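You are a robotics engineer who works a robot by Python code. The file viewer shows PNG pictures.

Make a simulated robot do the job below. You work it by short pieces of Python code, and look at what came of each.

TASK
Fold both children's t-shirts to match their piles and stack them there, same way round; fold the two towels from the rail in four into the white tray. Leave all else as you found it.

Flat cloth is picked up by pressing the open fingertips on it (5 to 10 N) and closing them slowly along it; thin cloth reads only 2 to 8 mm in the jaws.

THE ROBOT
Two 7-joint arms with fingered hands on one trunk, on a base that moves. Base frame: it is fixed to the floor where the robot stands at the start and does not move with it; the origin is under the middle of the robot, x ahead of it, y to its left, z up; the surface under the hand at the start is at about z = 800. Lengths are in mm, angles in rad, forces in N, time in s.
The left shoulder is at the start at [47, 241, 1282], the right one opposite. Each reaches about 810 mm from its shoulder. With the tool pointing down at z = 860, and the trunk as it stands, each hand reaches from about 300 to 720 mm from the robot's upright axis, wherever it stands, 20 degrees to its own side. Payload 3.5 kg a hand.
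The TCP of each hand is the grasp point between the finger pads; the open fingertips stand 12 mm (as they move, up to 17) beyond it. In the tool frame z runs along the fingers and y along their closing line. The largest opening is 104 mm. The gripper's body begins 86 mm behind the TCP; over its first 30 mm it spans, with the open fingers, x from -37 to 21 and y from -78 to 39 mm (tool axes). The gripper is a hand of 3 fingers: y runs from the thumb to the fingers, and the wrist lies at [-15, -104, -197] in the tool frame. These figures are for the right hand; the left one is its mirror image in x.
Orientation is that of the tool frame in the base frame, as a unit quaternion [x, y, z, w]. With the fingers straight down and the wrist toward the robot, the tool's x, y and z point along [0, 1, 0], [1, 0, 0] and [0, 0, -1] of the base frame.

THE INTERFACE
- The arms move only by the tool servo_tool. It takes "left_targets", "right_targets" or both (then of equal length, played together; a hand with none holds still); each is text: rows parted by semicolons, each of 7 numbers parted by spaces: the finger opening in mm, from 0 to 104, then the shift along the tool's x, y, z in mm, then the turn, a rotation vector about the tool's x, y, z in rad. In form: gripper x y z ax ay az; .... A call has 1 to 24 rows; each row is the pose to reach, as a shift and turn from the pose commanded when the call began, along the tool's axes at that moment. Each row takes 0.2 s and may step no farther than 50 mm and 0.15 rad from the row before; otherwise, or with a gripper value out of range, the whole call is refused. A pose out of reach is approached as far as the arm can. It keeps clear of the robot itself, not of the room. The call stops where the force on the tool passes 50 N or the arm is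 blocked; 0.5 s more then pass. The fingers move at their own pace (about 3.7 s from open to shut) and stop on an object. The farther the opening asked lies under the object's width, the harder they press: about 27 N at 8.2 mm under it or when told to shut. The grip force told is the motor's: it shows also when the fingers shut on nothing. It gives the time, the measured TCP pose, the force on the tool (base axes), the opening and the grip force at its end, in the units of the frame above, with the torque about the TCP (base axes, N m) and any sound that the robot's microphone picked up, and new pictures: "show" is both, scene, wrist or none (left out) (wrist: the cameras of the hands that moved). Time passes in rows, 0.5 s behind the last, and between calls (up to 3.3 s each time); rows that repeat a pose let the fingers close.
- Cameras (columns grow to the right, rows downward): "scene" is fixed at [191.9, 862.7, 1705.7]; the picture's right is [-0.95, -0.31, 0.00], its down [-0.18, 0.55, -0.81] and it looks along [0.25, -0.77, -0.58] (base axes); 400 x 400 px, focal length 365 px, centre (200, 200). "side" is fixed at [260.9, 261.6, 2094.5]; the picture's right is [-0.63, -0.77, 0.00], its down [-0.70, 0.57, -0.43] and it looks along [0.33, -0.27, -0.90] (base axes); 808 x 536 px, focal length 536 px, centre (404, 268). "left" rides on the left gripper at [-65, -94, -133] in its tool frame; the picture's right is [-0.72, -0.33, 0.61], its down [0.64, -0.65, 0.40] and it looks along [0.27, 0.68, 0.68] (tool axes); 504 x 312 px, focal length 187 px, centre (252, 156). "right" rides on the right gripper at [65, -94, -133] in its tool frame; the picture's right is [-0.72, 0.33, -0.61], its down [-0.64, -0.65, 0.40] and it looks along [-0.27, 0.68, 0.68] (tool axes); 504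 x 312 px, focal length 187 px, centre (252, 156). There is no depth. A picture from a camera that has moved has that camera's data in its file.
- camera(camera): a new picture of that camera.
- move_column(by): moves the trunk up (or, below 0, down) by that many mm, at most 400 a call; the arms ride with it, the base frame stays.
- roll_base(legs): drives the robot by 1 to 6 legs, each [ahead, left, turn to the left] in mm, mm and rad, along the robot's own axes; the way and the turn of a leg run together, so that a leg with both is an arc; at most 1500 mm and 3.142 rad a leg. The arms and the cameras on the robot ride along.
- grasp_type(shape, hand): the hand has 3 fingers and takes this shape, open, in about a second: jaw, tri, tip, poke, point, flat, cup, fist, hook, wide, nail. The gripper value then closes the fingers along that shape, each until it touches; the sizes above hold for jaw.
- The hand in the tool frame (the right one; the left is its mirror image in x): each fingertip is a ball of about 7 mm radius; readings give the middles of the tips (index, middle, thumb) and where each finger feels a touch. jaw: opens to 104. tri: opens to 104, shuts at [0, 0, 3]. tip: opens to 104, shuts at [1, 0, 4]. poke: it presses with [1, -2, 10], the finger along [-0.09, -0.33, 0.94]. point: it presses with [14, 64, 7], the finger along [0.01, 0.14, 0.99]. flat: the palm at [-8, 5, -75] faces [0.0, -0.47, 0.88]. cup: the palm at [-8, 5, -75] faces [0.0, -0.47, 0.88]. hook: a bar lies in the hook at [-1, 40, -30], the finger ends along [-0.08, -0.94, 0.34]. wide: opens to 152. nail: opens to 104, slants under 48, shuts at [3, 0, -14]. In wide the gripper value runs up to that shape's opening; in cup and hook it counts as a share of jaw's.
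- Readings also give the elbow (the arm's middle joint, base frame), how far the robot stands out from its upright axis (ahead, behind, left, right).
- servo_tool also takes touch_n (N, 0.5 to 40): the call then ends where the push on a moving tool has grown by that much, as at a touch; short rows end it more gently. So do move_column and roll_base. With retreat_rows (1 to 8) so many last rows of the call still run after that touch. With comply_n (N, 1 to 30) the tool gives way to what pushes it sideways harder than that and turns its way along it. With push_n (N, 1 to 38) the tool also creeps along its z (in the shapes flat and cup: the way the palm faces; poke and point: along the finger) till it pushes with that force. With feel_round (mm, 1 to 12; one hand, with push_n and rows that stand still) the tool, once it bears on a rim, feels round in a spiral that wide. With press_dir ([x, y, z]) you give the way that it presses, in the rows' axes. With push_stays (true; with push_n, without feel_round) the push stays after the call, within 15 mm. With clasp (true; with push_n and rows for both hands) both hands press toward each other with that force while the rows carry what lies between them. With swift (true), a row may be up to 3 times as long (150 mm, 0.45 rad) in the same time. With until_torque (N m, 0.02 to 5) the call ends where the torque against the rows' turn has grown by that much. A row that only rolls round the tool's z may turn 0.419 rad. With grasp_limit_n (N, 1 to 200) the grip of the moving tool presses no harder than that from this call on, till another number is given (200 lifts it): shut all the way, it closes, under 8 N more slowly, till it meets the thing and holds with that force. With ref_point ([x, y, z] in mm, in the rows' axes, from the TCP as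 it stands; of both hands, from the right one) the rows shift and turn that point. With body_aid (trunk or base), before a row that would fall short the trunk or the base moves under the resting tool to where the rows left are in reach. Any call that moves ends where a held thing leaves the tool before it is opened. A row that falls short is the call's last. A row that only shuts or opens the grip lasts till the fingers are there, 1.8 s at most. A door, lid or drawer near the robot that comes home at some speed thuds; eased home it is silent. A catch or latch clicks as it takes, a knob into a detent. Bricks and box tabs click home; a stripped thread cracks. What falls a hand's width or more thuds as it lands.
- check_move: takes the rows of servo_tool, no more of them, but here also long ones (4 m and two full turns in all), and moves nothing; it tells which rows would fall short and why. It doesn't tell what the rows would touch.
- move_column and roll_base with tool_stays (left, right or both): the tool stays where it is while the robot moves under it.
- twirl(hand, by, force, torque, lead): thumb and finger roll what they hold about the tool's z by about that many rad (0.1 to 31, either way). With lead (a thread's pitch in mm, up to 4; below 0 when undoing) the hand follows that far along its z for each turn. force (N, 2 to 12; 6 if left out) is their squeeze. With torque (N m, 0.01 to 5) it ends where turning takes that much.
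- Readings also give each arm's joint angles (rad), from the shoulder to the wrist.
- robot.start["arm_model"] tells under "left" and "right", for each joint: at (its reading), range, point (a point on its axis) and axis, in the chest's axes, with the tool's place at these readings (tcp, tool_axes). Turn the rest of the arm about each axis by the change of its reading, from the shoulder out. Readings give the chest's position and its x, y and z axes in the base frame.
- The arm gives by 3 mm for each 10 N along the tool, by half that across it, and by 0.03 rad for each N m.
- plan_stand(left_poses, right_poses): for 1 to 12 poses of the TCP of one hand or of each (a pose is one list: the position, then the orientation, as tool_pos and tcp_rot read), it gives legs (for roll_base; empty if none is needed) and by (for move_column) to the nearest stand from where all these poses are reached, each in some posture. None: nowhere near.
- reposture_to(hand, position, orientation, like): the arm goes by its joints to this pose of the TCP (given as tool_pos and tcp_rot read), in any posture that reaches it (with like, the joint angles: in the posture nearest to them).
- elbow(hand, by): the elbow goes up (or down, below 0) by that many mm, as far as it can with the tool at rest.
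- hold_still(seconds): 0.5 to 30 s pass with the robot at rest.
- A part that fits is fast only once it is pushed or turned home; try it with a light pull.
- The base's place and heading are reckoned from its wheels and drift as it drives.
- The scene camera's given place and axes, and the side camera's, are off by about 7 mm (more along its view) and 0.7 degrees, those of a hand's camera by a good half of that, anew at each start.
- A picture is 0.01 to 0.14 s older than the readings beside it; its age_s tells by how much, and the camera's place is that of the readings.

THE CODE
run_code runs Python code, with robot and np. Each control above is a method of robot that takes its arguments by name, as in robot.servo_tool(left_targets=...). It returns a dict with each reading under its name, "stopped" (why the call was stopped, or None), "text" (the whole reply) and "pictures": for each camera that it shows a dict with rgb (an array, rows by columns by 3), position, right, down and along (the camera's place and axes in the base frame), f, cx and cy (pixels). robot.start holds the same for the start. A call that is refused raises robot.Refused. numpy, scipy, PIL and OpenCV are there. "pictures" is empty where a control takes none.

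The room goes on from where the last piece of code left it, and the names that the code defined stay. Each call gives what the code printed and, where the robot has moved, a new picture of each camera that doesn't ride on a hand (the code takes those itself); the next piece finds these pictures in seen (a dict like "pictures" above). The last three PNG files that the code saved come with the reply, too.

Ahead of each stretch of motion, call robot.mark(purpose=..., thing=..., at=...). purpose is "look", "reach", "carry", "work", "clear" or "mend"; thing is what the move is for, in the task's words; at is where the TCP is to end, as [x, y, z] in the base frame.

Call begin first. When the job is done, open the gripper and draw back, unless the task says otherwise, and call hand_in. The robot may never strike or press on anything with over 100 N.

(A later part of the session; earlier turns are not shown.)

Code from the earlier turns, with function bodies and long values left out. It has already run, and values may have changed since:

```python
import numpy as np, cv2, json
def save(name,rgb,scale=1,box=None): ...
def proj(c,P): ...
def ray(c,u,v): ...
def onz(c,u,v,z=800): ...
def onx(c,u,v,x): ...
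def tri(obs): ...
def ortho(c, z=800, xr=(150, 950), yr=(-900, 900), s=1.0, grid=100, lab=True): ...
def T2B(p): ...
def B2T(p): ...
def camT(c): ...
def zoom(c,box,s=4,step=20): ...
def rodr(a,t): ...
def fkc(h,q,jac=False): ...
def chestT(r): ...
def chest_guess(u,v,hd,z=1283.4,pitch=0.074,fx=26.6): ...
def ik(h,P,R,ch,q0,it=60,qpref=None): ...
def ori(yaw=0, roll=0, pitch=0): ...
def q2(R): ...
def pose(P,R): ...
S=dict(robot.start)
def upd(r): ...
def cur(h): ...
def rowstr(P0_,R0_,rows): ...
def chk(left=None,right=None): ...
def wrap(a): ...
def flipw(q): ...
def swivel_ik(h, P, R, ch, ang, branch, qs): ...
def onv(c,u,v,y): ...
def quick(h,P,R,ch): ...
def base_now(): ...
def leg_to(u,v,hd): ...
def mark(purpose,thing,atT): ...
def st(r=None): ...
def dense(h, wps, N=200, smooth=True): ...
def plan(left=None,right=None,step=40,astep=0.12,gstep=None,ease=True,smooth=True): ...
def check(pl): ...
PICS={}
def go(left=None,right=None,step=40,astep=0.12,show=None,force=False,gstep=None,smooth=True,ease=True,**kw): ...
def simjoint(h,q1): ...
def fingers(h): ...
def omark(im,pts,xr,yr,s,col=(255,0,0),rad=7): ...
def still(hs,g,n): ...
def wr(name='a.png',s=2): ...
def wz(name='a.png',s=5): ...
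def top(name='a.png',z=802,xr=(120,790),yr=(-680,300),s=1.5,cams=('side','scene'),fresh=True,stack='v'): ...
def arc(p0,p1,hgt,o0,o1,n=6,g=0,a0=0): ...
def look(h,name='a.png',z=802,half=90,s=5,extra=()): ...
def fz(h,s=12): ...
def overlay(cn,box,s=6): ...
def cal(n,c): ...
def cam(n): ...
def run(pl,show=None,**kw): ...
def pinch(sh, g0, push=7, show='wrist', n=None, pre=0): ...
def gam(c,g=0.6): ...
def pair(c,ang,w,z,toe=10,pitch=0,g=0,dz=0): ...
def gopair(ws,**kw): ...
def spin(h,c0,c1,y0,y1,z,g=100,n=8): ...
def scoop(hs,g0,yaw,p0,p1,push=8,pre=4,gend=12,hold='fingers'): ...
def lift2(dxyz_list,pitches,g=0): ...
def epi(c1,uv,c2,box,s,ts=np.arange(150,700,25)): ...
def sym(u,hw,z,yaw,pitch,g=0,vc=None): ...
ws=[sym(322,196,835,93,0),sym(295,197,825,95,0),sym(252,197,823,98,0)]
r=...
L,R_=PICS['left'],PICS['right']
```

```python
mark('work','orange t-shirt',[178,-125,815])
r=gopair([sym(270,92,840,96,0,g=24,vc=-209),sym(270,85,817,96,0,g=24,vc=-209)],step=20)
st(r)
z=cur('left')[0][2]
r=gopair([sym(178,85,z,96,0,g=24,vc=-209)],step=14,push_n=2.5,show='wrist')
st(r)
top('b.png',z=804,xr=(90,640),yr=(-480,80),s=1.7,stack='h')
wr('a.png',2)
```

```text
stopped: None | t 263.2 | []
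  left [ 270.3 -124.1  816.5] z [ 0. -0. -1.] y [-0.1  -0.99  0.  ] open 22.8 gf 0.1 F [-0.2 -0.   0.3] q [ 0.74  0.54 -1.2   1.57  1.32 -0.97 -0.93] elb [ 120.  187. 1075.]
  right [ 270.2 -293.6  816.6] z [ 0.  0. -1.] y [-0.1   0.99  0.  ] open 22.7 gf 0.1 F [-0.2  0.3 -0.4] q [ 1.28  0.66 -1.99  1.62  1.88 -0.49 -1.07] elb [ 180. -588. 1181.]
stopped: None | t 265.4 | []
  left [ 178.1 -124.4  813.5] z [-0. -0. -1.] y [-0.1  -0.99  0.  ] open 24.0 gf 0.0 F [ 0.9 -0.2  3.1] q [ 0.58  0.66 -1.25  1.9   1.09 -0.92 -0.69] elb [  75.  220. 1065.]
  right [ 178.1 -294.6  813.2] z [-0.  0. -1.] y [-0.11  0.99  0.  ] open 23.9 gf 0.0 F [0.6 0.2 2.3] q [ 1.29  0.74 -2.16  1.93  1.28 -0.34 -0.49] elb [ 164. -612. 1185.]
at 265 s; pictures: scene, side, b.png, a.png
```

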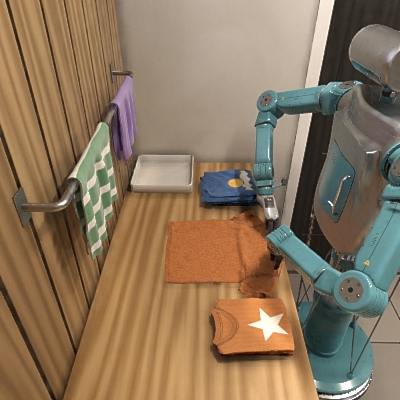

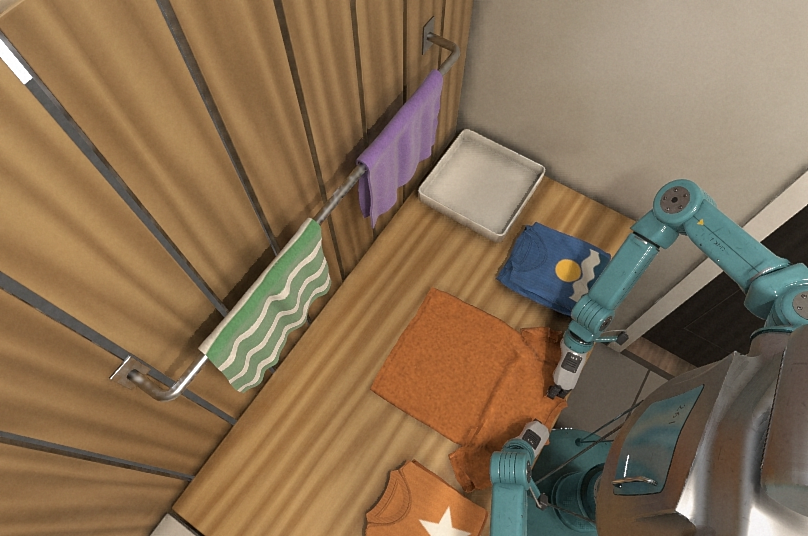

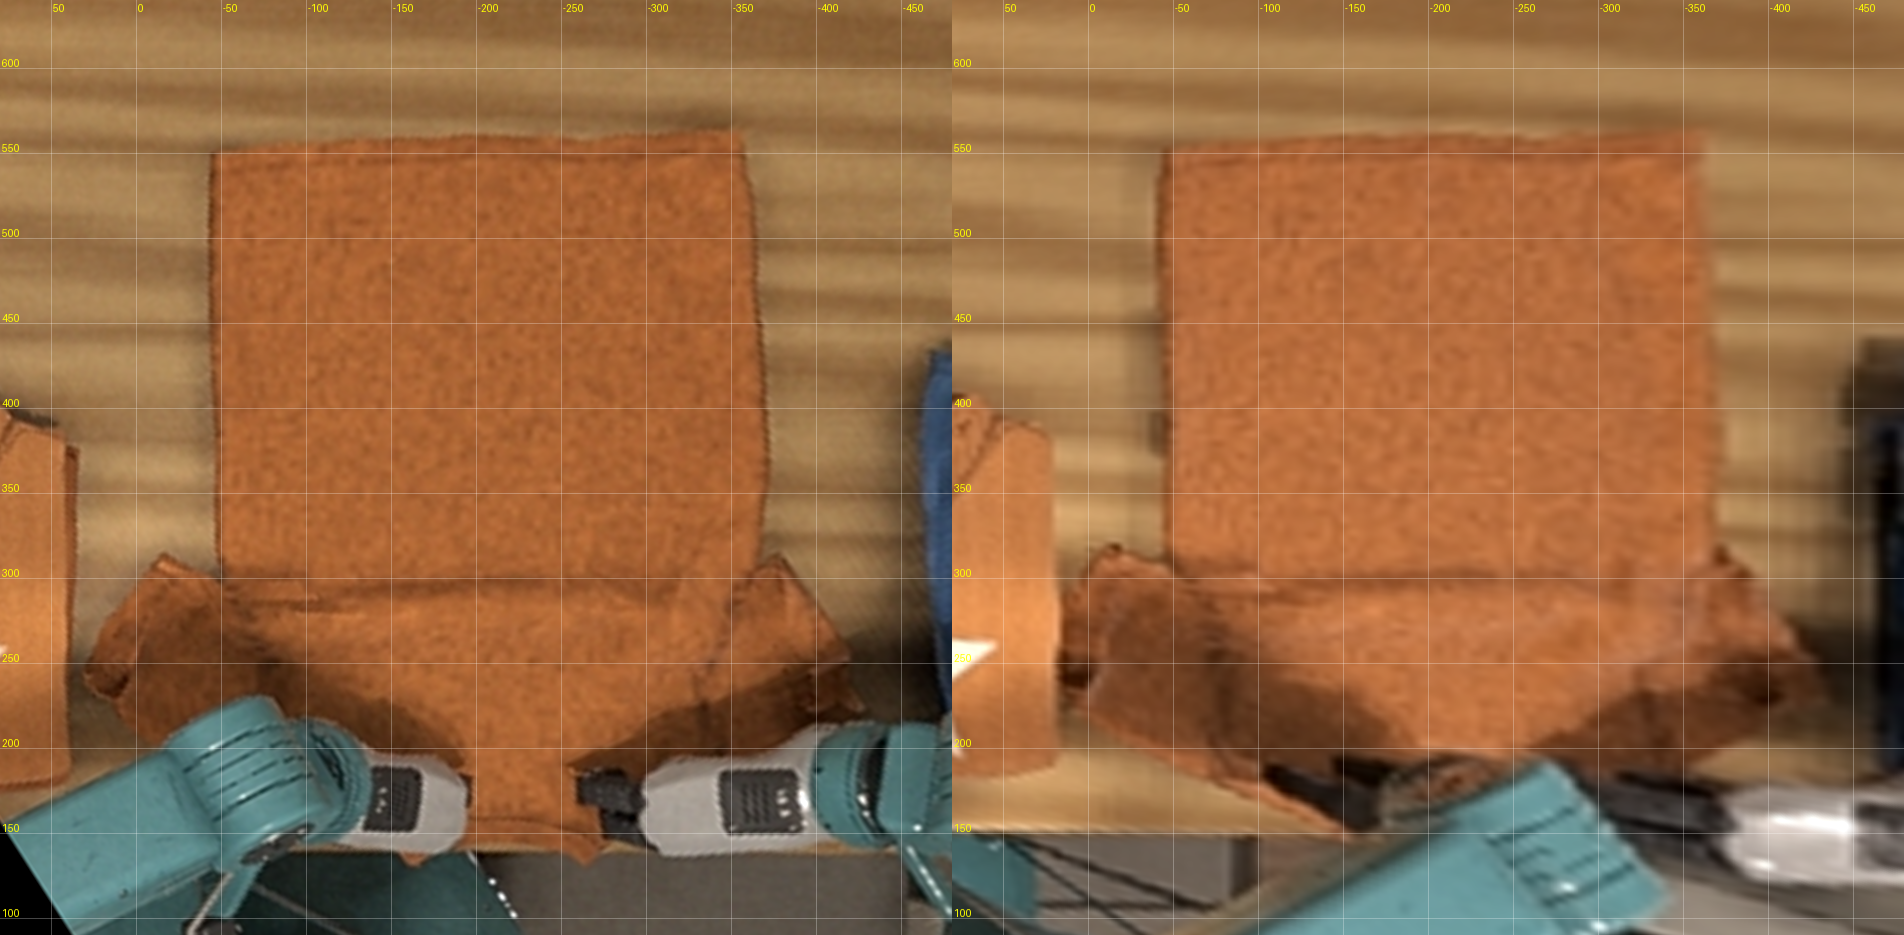

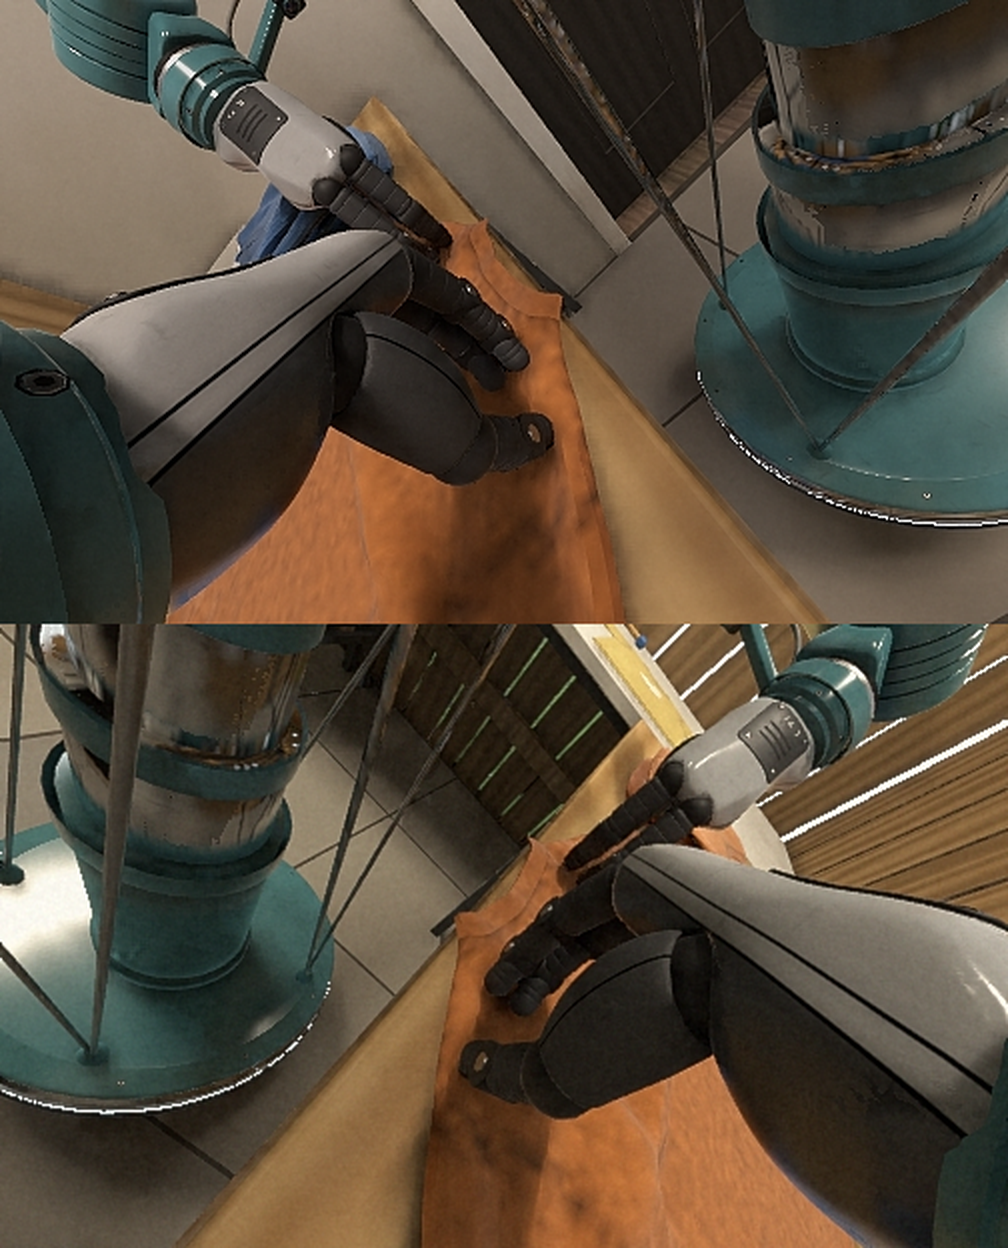

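```python
print(chestT(S))
def scan(h,ch,lst,q=None):
    q=np.array(S[h+'_joint angles']) if q is None else q
    for P,o in lst:
        q,e,a,pts=ik(h,P,ori(*o),ch,q); print('  ',h,P,o,q.round(2),'err',round(e,1),round(a,3),'elb',pts[3].round(),'d',round(np.linalg.norm(pts[5]-pts[1])))
for bu,z,p,fx in ((-104,1164,0.163,62.3),(-72,1164,0.163,62.3),(-104,1114,0.2,77)):
    ch=chest_guess(bu,-186,0,z=z,pitch=p,fx=fx);print(bu,z)
    scan('right',ch,[([545,-335,810],(88,0,0)),([545,-265,815],(92,0,0))])
    scan('left',ch,[([245,-395,810],(-80,0,10)),([245,-180,820],(-100,0,0))])
    scan('left',ch,[([535,-70,810],(-88,0,0)),([535,-140,815],(-92,0,0))])
    scan('right',ch,[([245,0,810],(80,0,10)),([245,-240,820],(100,0,0))])
```

```text
(array([ -75.31, -185.51, 1284.3 ]), array([[ 1.  , -0.01,  0.07],
       [ 0.01,  1.  ,  0.  ],
       [-0.07,  0.  ,  1.  ]]))
-104 1164
   right [545, -335, 810] (88, 0, 0) [ 1.46  0.05 -1.32  0.07  1.99 -1.34 -1.69] err 16.8 0.005 elb [ 271. -414. 1086.] d 582
   right [545, -265, 815] (92, 0, 0) [ 1.47 -0.07 -1.21  0.07  1.85 -1.32 -1.64] err 25.4 0.003 elb [ 269. -379. 1091.] d 582
   left [245, -395, 810] (-80, 0, 10) [ 0.87 -0.05 -1.3   1.63  0.66 -1.    0.04] err 0.0 0.0 elb [179.  12. 938.] d 441
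   left [245, -180, 820] (-100, 0, 0) [ 1.03  0.54 -1.28  2.02  1.25 -1.13 -0.44] err 0.0 0.0 elb [192. 185. 991.] d 359
   left [535, -70, 810] (-88, 0, 0) [ 1.38  0.09 -0.95  0.32  1.56 -1.31 -1.5 ] err 7.0 0.004 elb [ 267.   59. 1071.] d 582
   left [535, -140, 815] (-92, 0, 0) [ 1.38 -0.03 -0.95  0.33  1.51 -1.29 -1.45] err 20.1 0.011 elb [ 266.   23. 1072.] d 582
   right [245, 0, 810] (80, 0, 10) [ 1.07  0.06 -1.5   1.71  0.73 -0.87  0.25] err 0.0 0.0 elb [ 218. -417.  976.] d 425
   right [245, -240, 820] (100, 0, 0) [ 1.19  0.72 -1.46  2.08  1.39 -0.96 -0.5 ] err 0.0 0.0 elb [ 189. -605. 1037.] d 343
-72 1164
   right [545, -335, 810] (88, 0, 0) [ 1.36  0.32 -1.25  0.66  1.85 -1.24 -1.39] err 0.0 0.0 elb [ 288. -496. 1062.] d 568
   right [545, -265, 815] (92, 0, 0) [ 1.36  0.12 -1.1   0.5   1.68 -1.29 -1.41] err 0.0 0.0 elb [ 297. -436. 1063.] d 576
   left [245, -395, 810] (-80, 0, 10) [ 0.81 -0.05 -1.32  1.72  0.57 -1.06  0.1 ] err 0.0 0.0 elb [195.  13. 925.] d 423
   left [245, -180, 820] (-100, 0, 0) [ 0.99  0.56 -1.3   2.13  1.17 -1.14 -0.35] err 0.0 0.0 elb [214. 191. 983.] d 332
   left [535, -70, 810] (-88, 0, 0) [ 1.26  0.29 -1.01  0.78  1.58 -1.28 -1.26] err 0.0 0.0 elb [ 280.  116. 1039.] d 558
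   left [535, -140, 815] (-92, 0, 0) [ 1.32  0.09 -1.03  0.6   1.55 -1.27 -1.3 ] err 0.0 0.0 elb [ 293.   57. 1052.] d 571
   right [245, 0, 810] (80, 0, 10) [ 1.01  0.06 -1.51  1.8   0.63 -0.94  0.32] err 0.0 0.0 elb [ 238. -416.  961.] d 406
   right [245, -240, 820] (100, 0, 0) [ 1.15  0.75 -1.47  2.2   1.29 -0.96 -0.4 ] err 0.0 0.0 elb [ 212. -612. 1032.] d 316
-104 1114
   right [545, -335, 810] (88, 0, 0) [ 1.51  0.28 -1.24  0.56  1.86 -1.33 -1.39] err 0.0 0.0 elb [ 282. -483. 1041.] d 573
   right [545, -265, 815] (92, 0, 0) [ 1.54  0.02 -1.07  0.29  1.68 -1.38 -1.47] err 0.0 0.0 elb [ 290. -408. 1053.] d 582
   left [245, -395, 810] (-80, 0, 10) [ 1.   -0.05 -1.31  1.76  0.68 -1.12  0.18] err 0.0 0.0 elb [213.  10. 907.] d 415
   left [245, -180, 820] (-100, 0, 0) [ 1.18  0.55 -1.27  2.14  1.31 -1.18 -0.3 ] err 0.0 0.0 elb [222. 190. 966.] d 329
   left [535, -70, 810] (-88, 0, 0) [ 1.41  0.26 -1.    0.71  1.6  -1.36 -1.25] err 0.0 0.0 elb [ 276.  108. 1018.] d 564
   left [535, -140, 815] (-92, 0, 0) [ 1.47  0.04 -1.01  0.49  1.58 -1.35 -1.32] err 0.0 0.0 elb [ 286.   42. 1036.] d 577
   right [245, 0, 810] (80, 0, 10) [ 1.21  0.06 -1.49  1.84  0.76 -0.97  0.38] err 0.0 0.0 elb [ 250. -415.  950.] d 398
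   right [245, -240, 820] (100, 0, 0) [ 1.33  0.75 -1.42  2.21  1.44 -1.02 -0.38] err 0.0 0.0 elb [ 211. -612. 1011.] d 312
at 265 s; pictures: none, as the robot has not moved
```

```python
zl=cur('left')[0][2]
r=gopair([sym(168,85,zl,96,0,g=24,vc=-209)],step=10,ease=False)
mark('reach','orange t-shirt',[545,-338,816])
r=go(left=[(24,[170,-124,850],ori(-96,0,0)),(26,[195,-220,950],ori(-90,0,3)),(28,[215,-365,1000],ori(-80,0,8))],
     right=[(24,[172,-294,850],ori(96,0,0)),(23,[330,-320,950],ori(90,0,0)),(22,[480,-335,1000],ori(86,0,0))],step=38)
r=upd(robot.roll_base(legs=[leg_to(-72,-195,0)]));print(base_now())
r=upd(robot.move_column(by=-120)); st(r)
for n in('left','right'):cam(n)
save('a.png',np.hstack([look('left',z=804,half=110,s=4),look('right',z=804,half=110,s=4)]))
top('b.png',z=804,xr=(90,640),yr=(-480,80),s=1.7,stack='h')
```

```text
(np.float64(-71.65117668475251), np.float64(-192.6894622954), np.float64(0.0008407346410206906))
stopped: None | t 272.4 | []
  left [ 243.1 -376.6  880. ] z [ 0.03 -0.13 -0.99] y [ 0.16 -0.98  0.14] open 28.4 gf 0.0 F [-0.4 -0.5 -0.3] q [ 0.86 -0.05 -1.2   1.91  0.64 -1.33  0.12] elb [210.   4. 938.]
  right [ 509.4 -345.8  881.4] z [ 0. -0. -1.] y [ 0.07  1.   -0.  ] open 24.2 gf 0.0 F [-0.2  0.1 -0.4] q [ 1.22  0.47 -0.85  1.17  1.51 -1.43 -1.02] elb [ 259. -553. 1039.]
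at 272 s; pictures: scene, side, a.png, b.png
```

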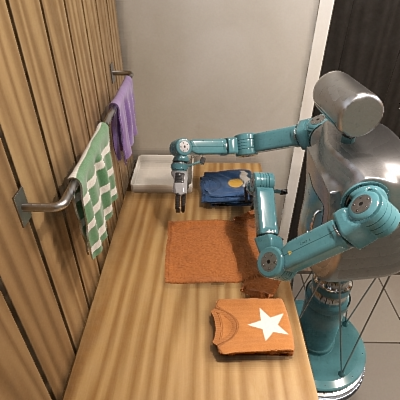

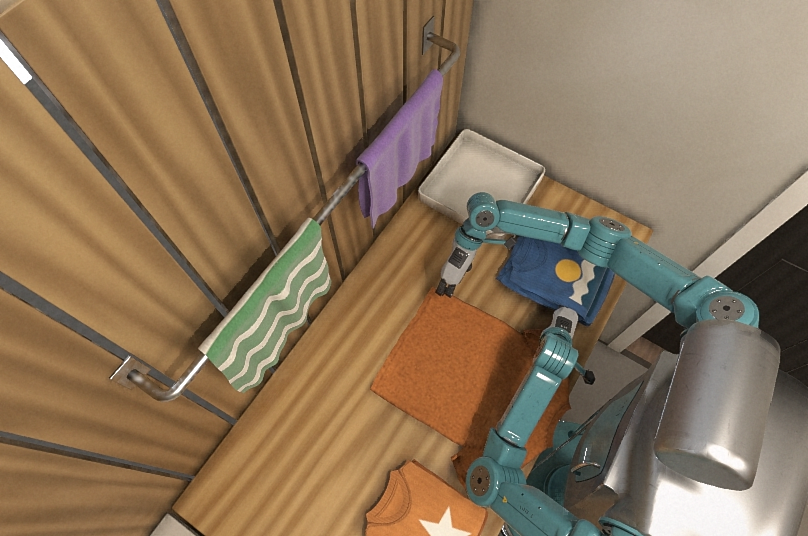

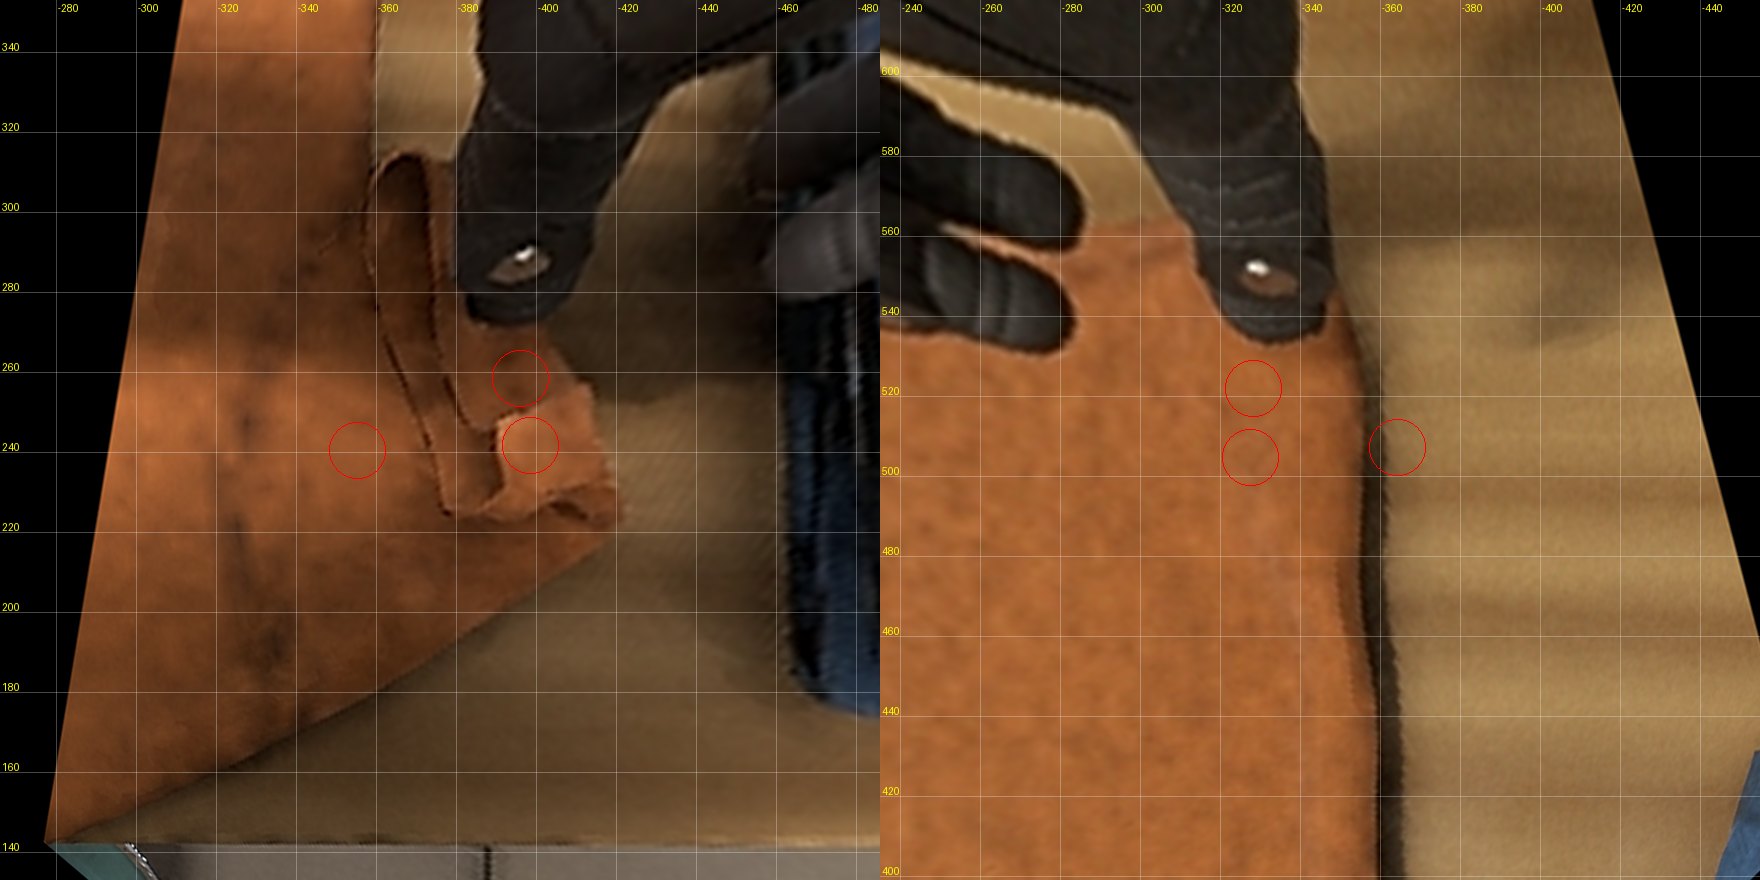

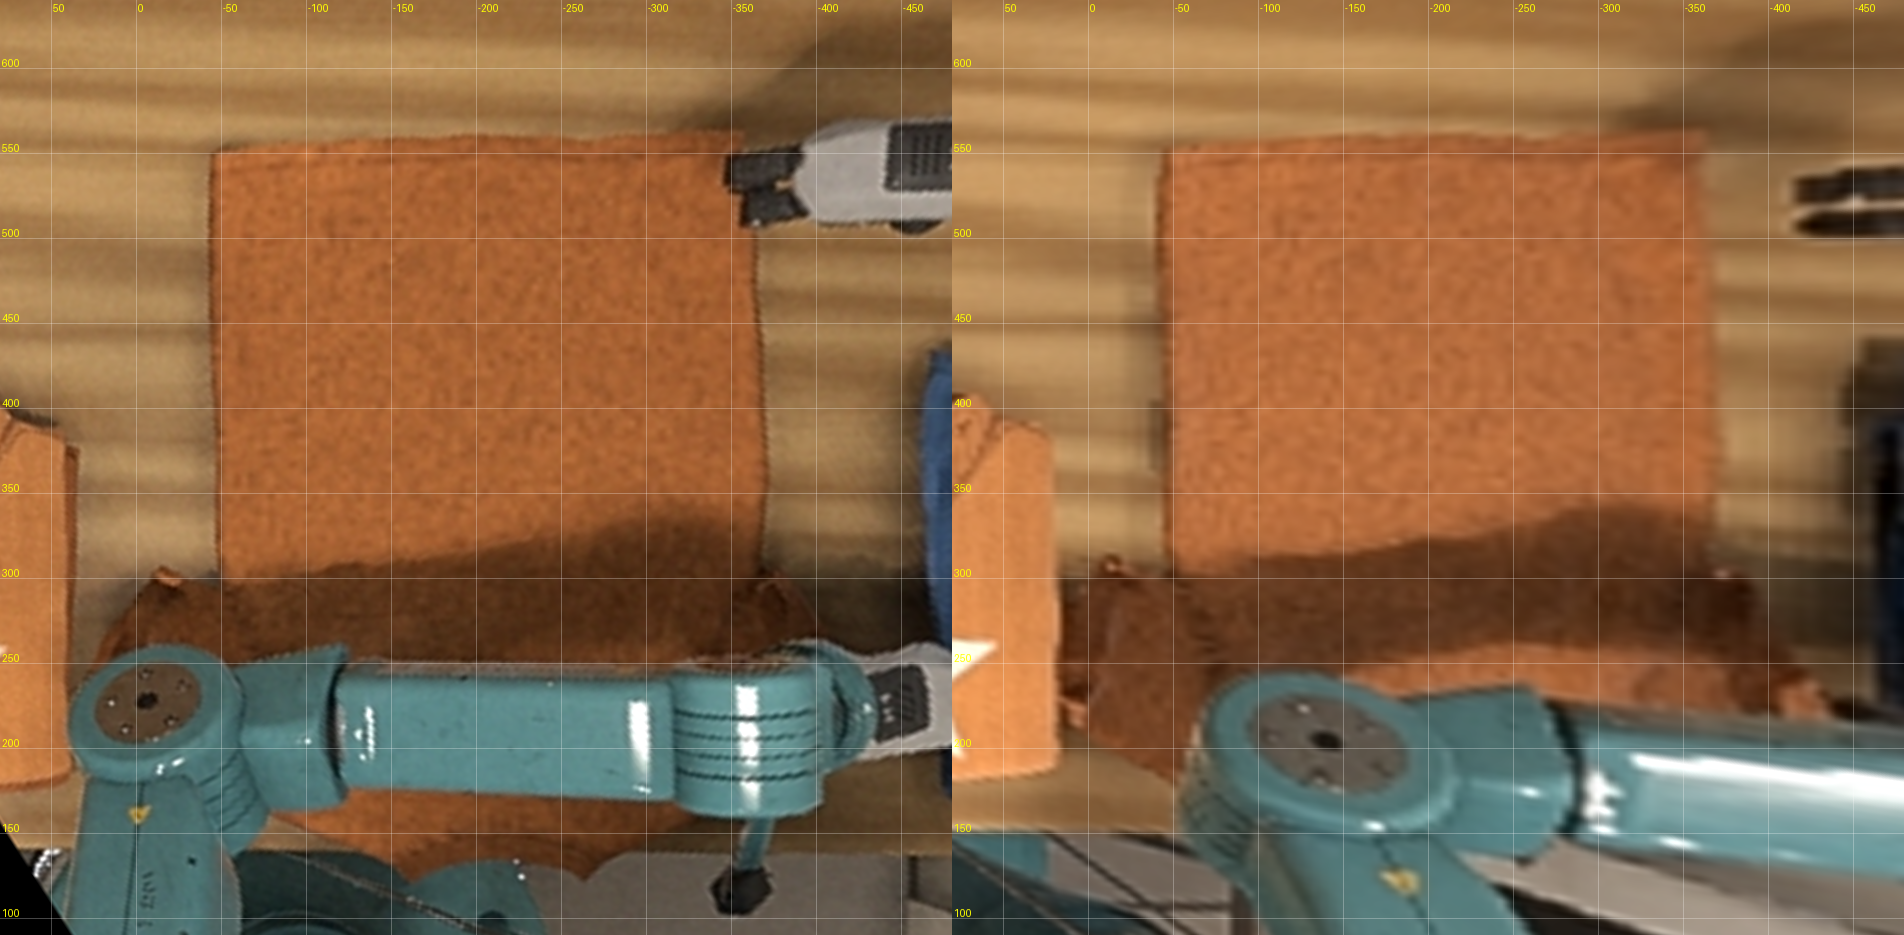

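```python
L,R_=PICS['left'],PICS['right']
save('a.png',np.hstack([zoom(gam(L,.55),(230,160,350,300),7,10)]))
save('b.png',gam(R_,.7)['rgb'],2.4)
xr=(190,340);yr=(-450,-320);s=5
save('c.png',np.hstack([omark(ortho(gam(L,.55),z=z,xr=xr,yr=yr,s=s,grid=20),fingers('left'),xr,yr,s) for z in (806,820)]))
```

```text
at 272 s; pictures: a.png, b.png, c.png
```

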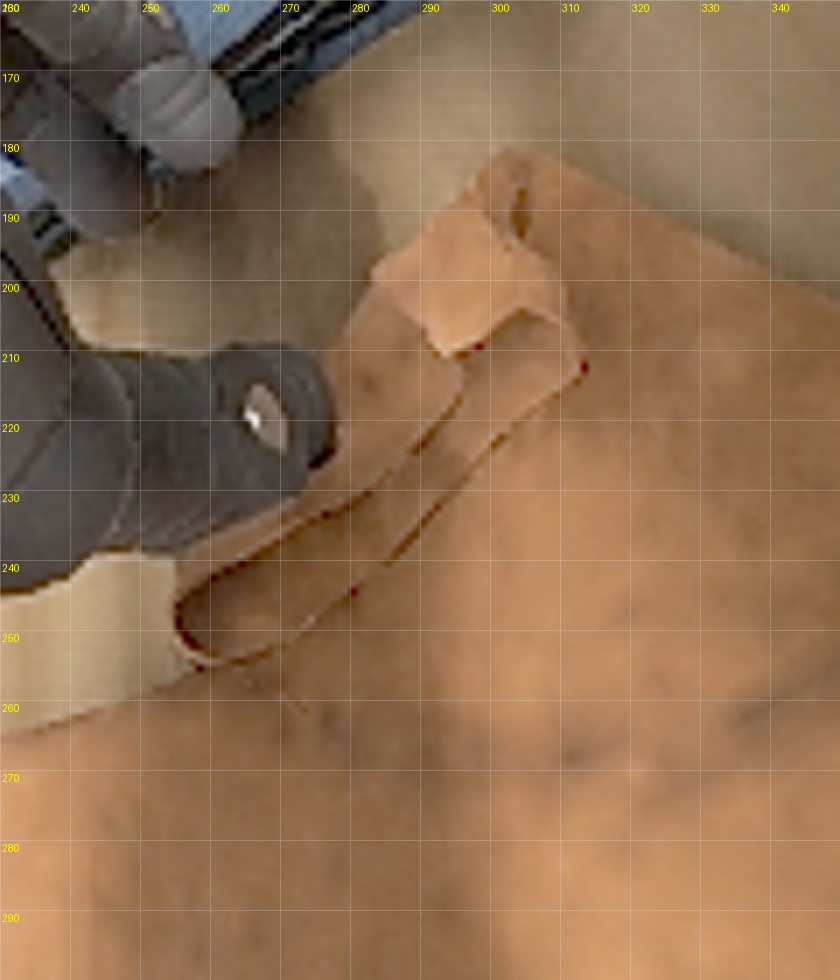

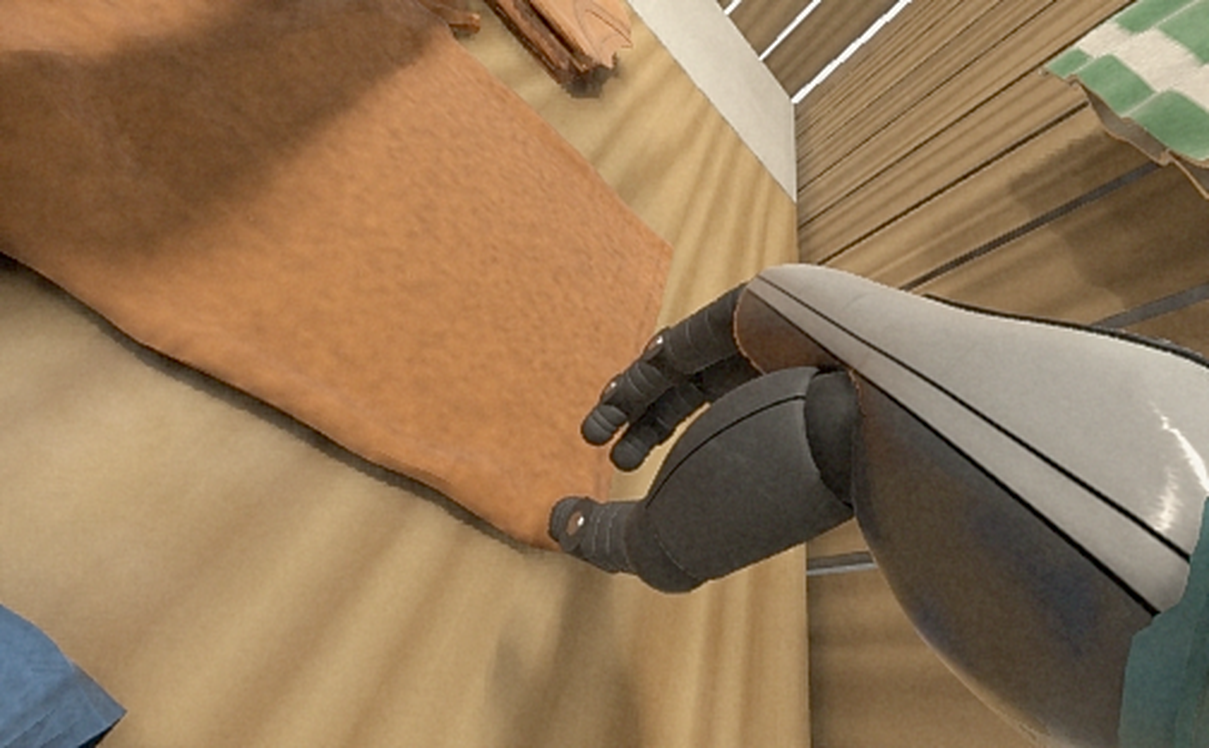

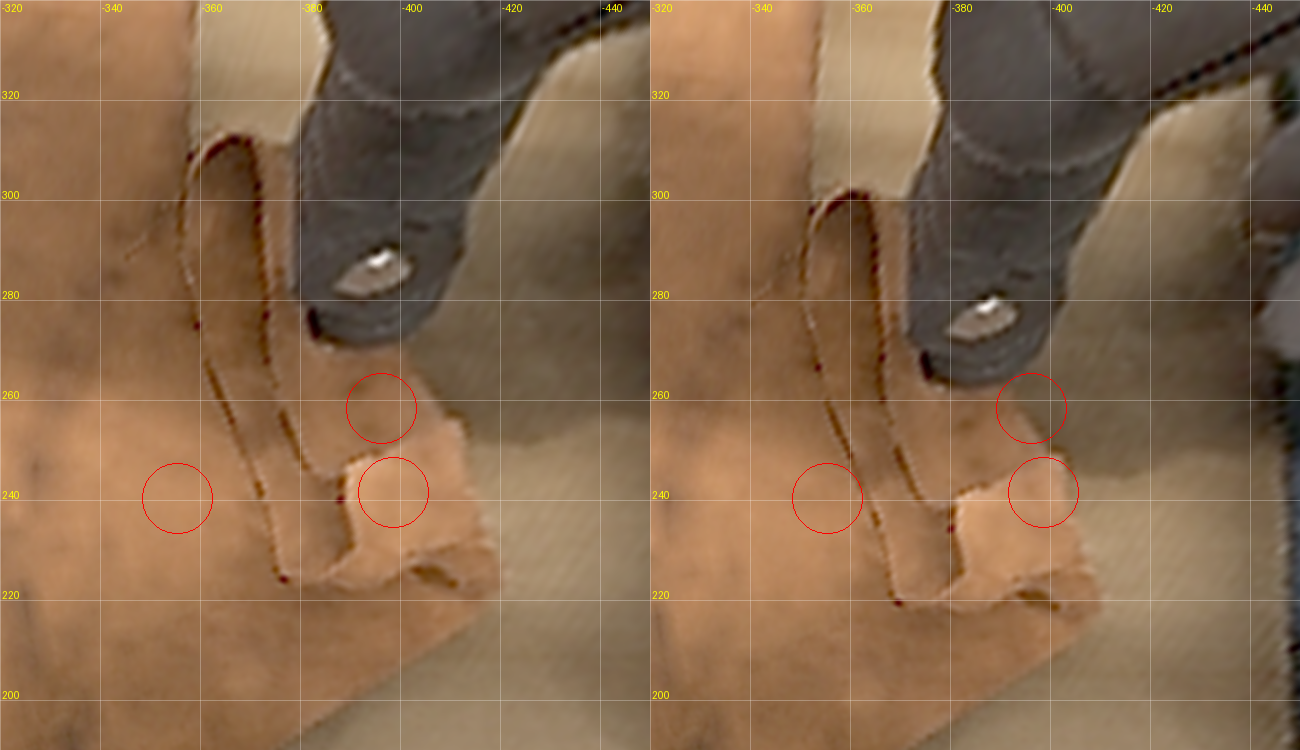

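```python
r=go(left=[(22,[238,-380,850],ori(-78,0,4)),(22,[237,-382,824],ori(-78,0,2))],right=[(22,[540,-336,850],ori(88,0,0)),(22,[545,-333,819],ori(88,0,0))],step=22,show='wrist')
st(r)
save('a.png',np.hstack([zoom(gam(PICS['left'],.55),(190,110,370,290),5,20),look('right',z=804)]))
```

```text
stopped: None | t 273.9 | []
  left [ 236.7 -382.1  822.7] z [ 0.01 -0.03 -1.  ] y [ 0.21 -0.98  0.04] open 19.6 gf 0.1 F [-0.3 -0.5  0.8] q [ 1.   -0.04 -1.44  1.77  0.65 -1.19  0.32] elb [234.   4. 962.]
  right [ 544.5 -332.9  818. ] z [-0.  0. -1.] y [0.03 1.   0.  ] open 24.2 gf 0.0 F [-0.5  0.2  0.1] q [ 1.28  0.25 -0.88  0.66  1.5  -1.36 -1.36] elb [ 283. -488. 1045.]
at 274 s; pictures: scene, side, a.png
```

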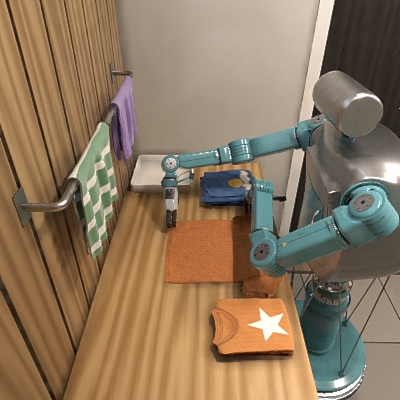

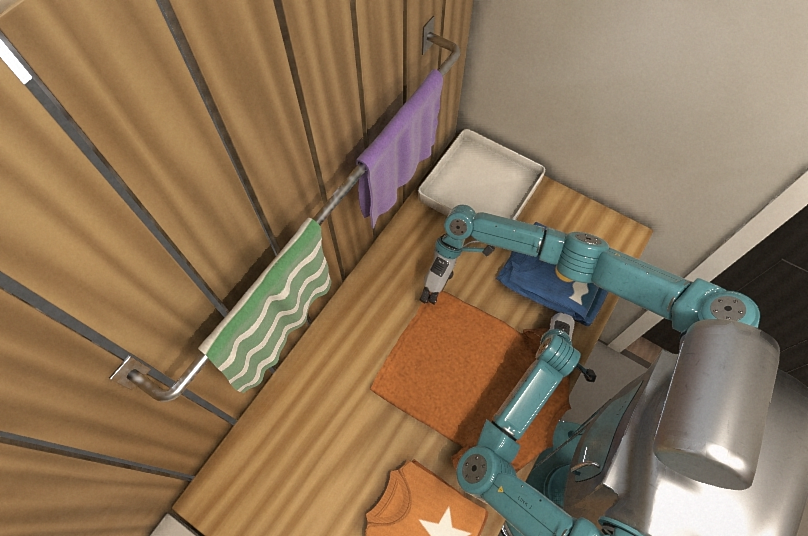

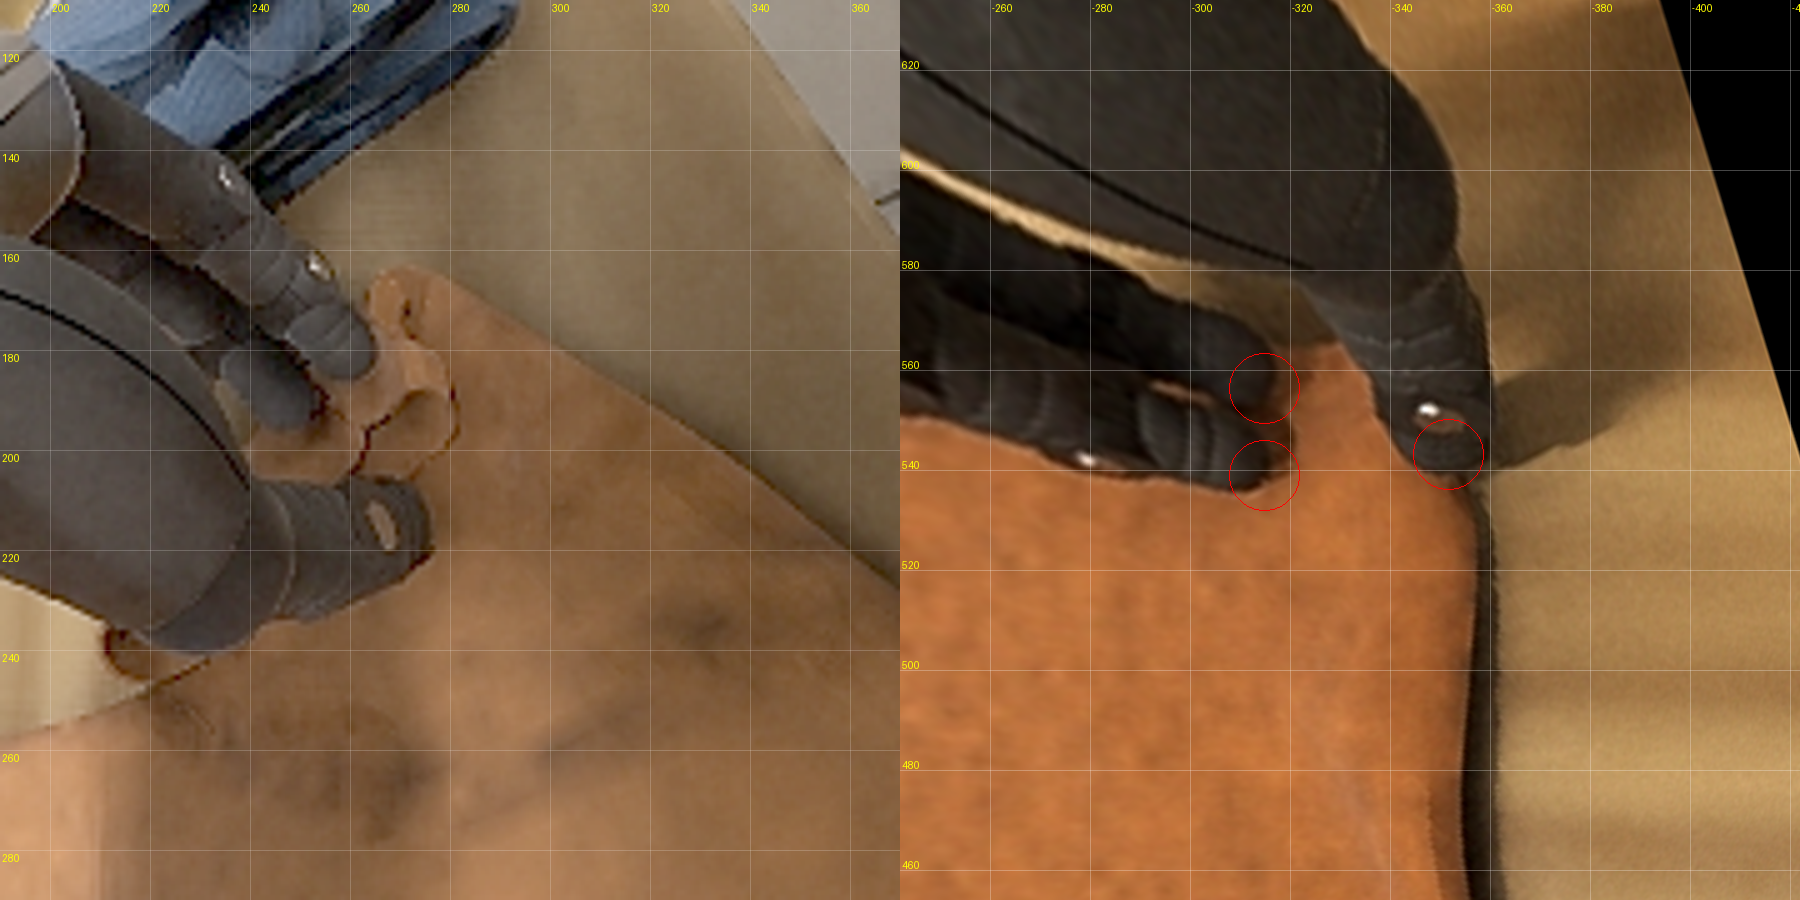

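```python
r=pinch({'left':-10,'right':12},{'left':19.6,'right':24},push=6,pre=3,n=5)
st(r); save('a.png',np.hstack([zoom(gam(PICS['left'],.55),(190,110,370,290),5,20),zoom(gam(PICS['right'],.7),(134,110,314,290),5,20)]))
```

```text
stopped: None | t 276.4 | []
  left [ 235.4 -373.6  813. ] z [ 0.01 -0.04 -1.  ] y [ 0.21 -0.98  0.04] open 5.1 gf 27.1 F [ 1.5 -1.3  7.5] q [ 0.98 -0.01 -1.45  1.79  0.63 -1.16  0.32] elb [230.  15. 956.]
  right [ 545.3 -319.8  812.1] z [-0.  0. -1.] y [0.03 1.   0.  ] open 5.9 gf 27.1 F [-1.8 -0.1  6.4] q [ 1.28  0.21 -0.88  0.61  1.49 -1.34 -1.37] elb [ 286. -477. 1045.]
at 277 s; pictures: scene, side, a.png
```

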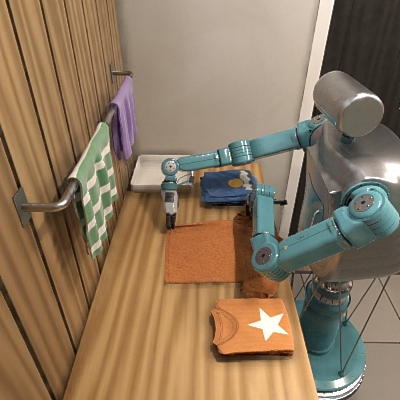

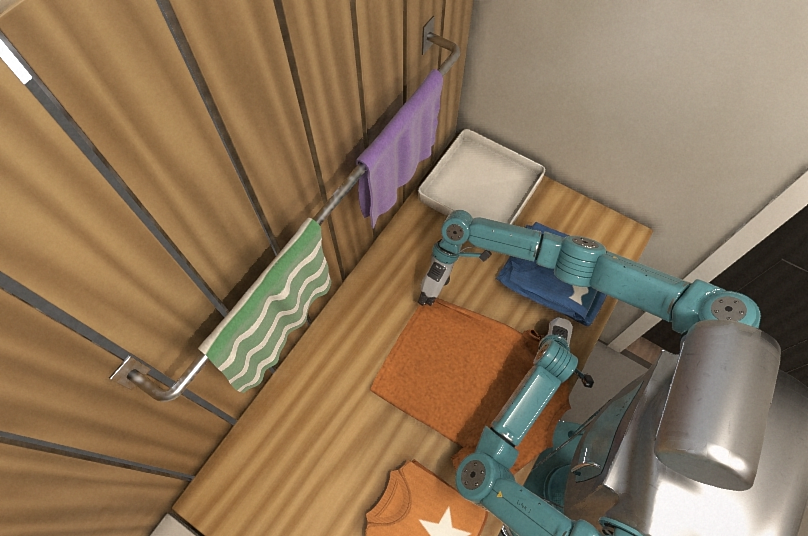

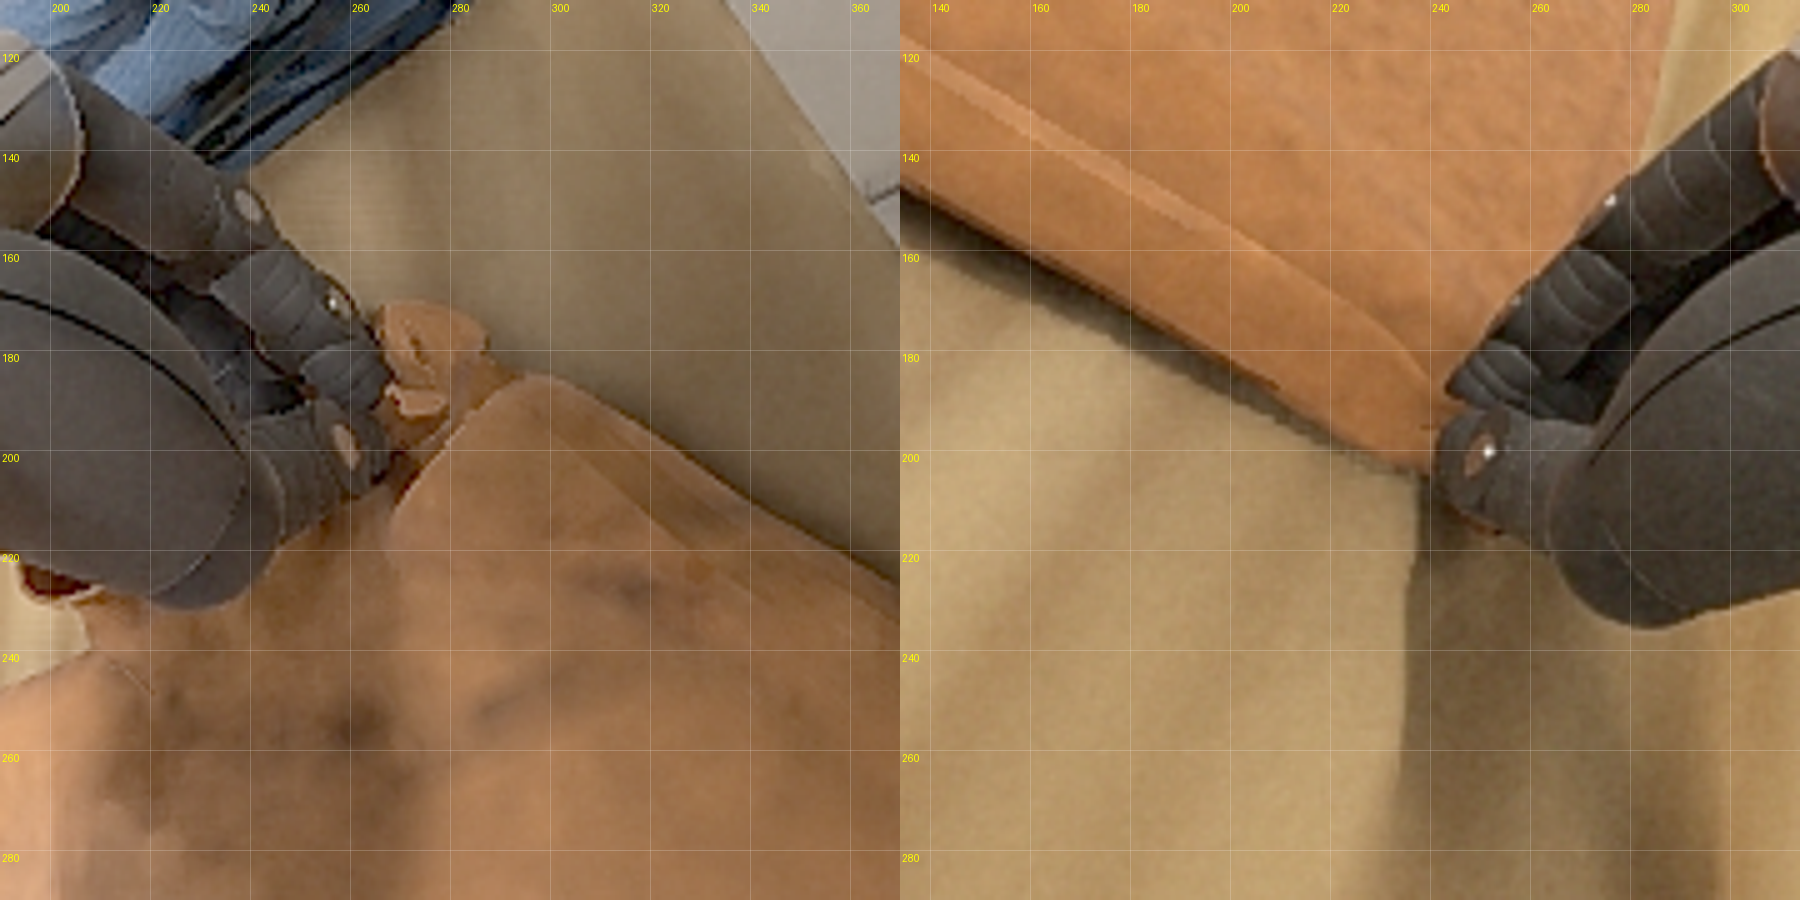

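```python
mark('work','orange t-shirt',[545,-256,822])
r=go(left=[(0,[236,-358,858],ori(-80,0,2)),(0,[238,-315,890],ori(-84,0,0)),(0,[240,-262,895],ori(-88,0,0))],
     right=[(0,[545,-316,838],ori(88,0,0)),(0,[545,-303,853],ori(89,0,0)),(0,[545,-287,856],ori(90,0,0))],step=22,show='wrist')
st(r); save('a.png',np.vstack([gam(PICS['left'],.6)['rgb'],gam(PICS['right'],.7)['rgb']]),2.4)
top('b.png',z=804,xr=(90,640),yr=(-480,80),s=1.7,stack='h')
```

```text
!! right off by 4.2
stopped: None | t 280.6 | []
  left [ 240.3 -261.4  892.4] z [-0.    0.01 -1.  ] y [ 0.04 -1.   -0.01] open 0.8 gf 26.9 F [-0.1 -0.5  0.1] q [ 1.12  0.28 -1.26  2.15  1.02 -1.34  0.14] elb [256. 105. 995.]
  right [ 544.7 -288.1  852. ] z [ 0.   -0.01 -1.  ] y [ 0.01  1.   -0.01] open 5.8 gf 27.2 F [-0.5 -0.  -0.8] q [ 1.32  0.19 -0.89  0.72  1.46 -1.39 -1.24] elb [ 291. -471. 1056.]
at 283 s; pictures: scene, side, a.png, b.png
```

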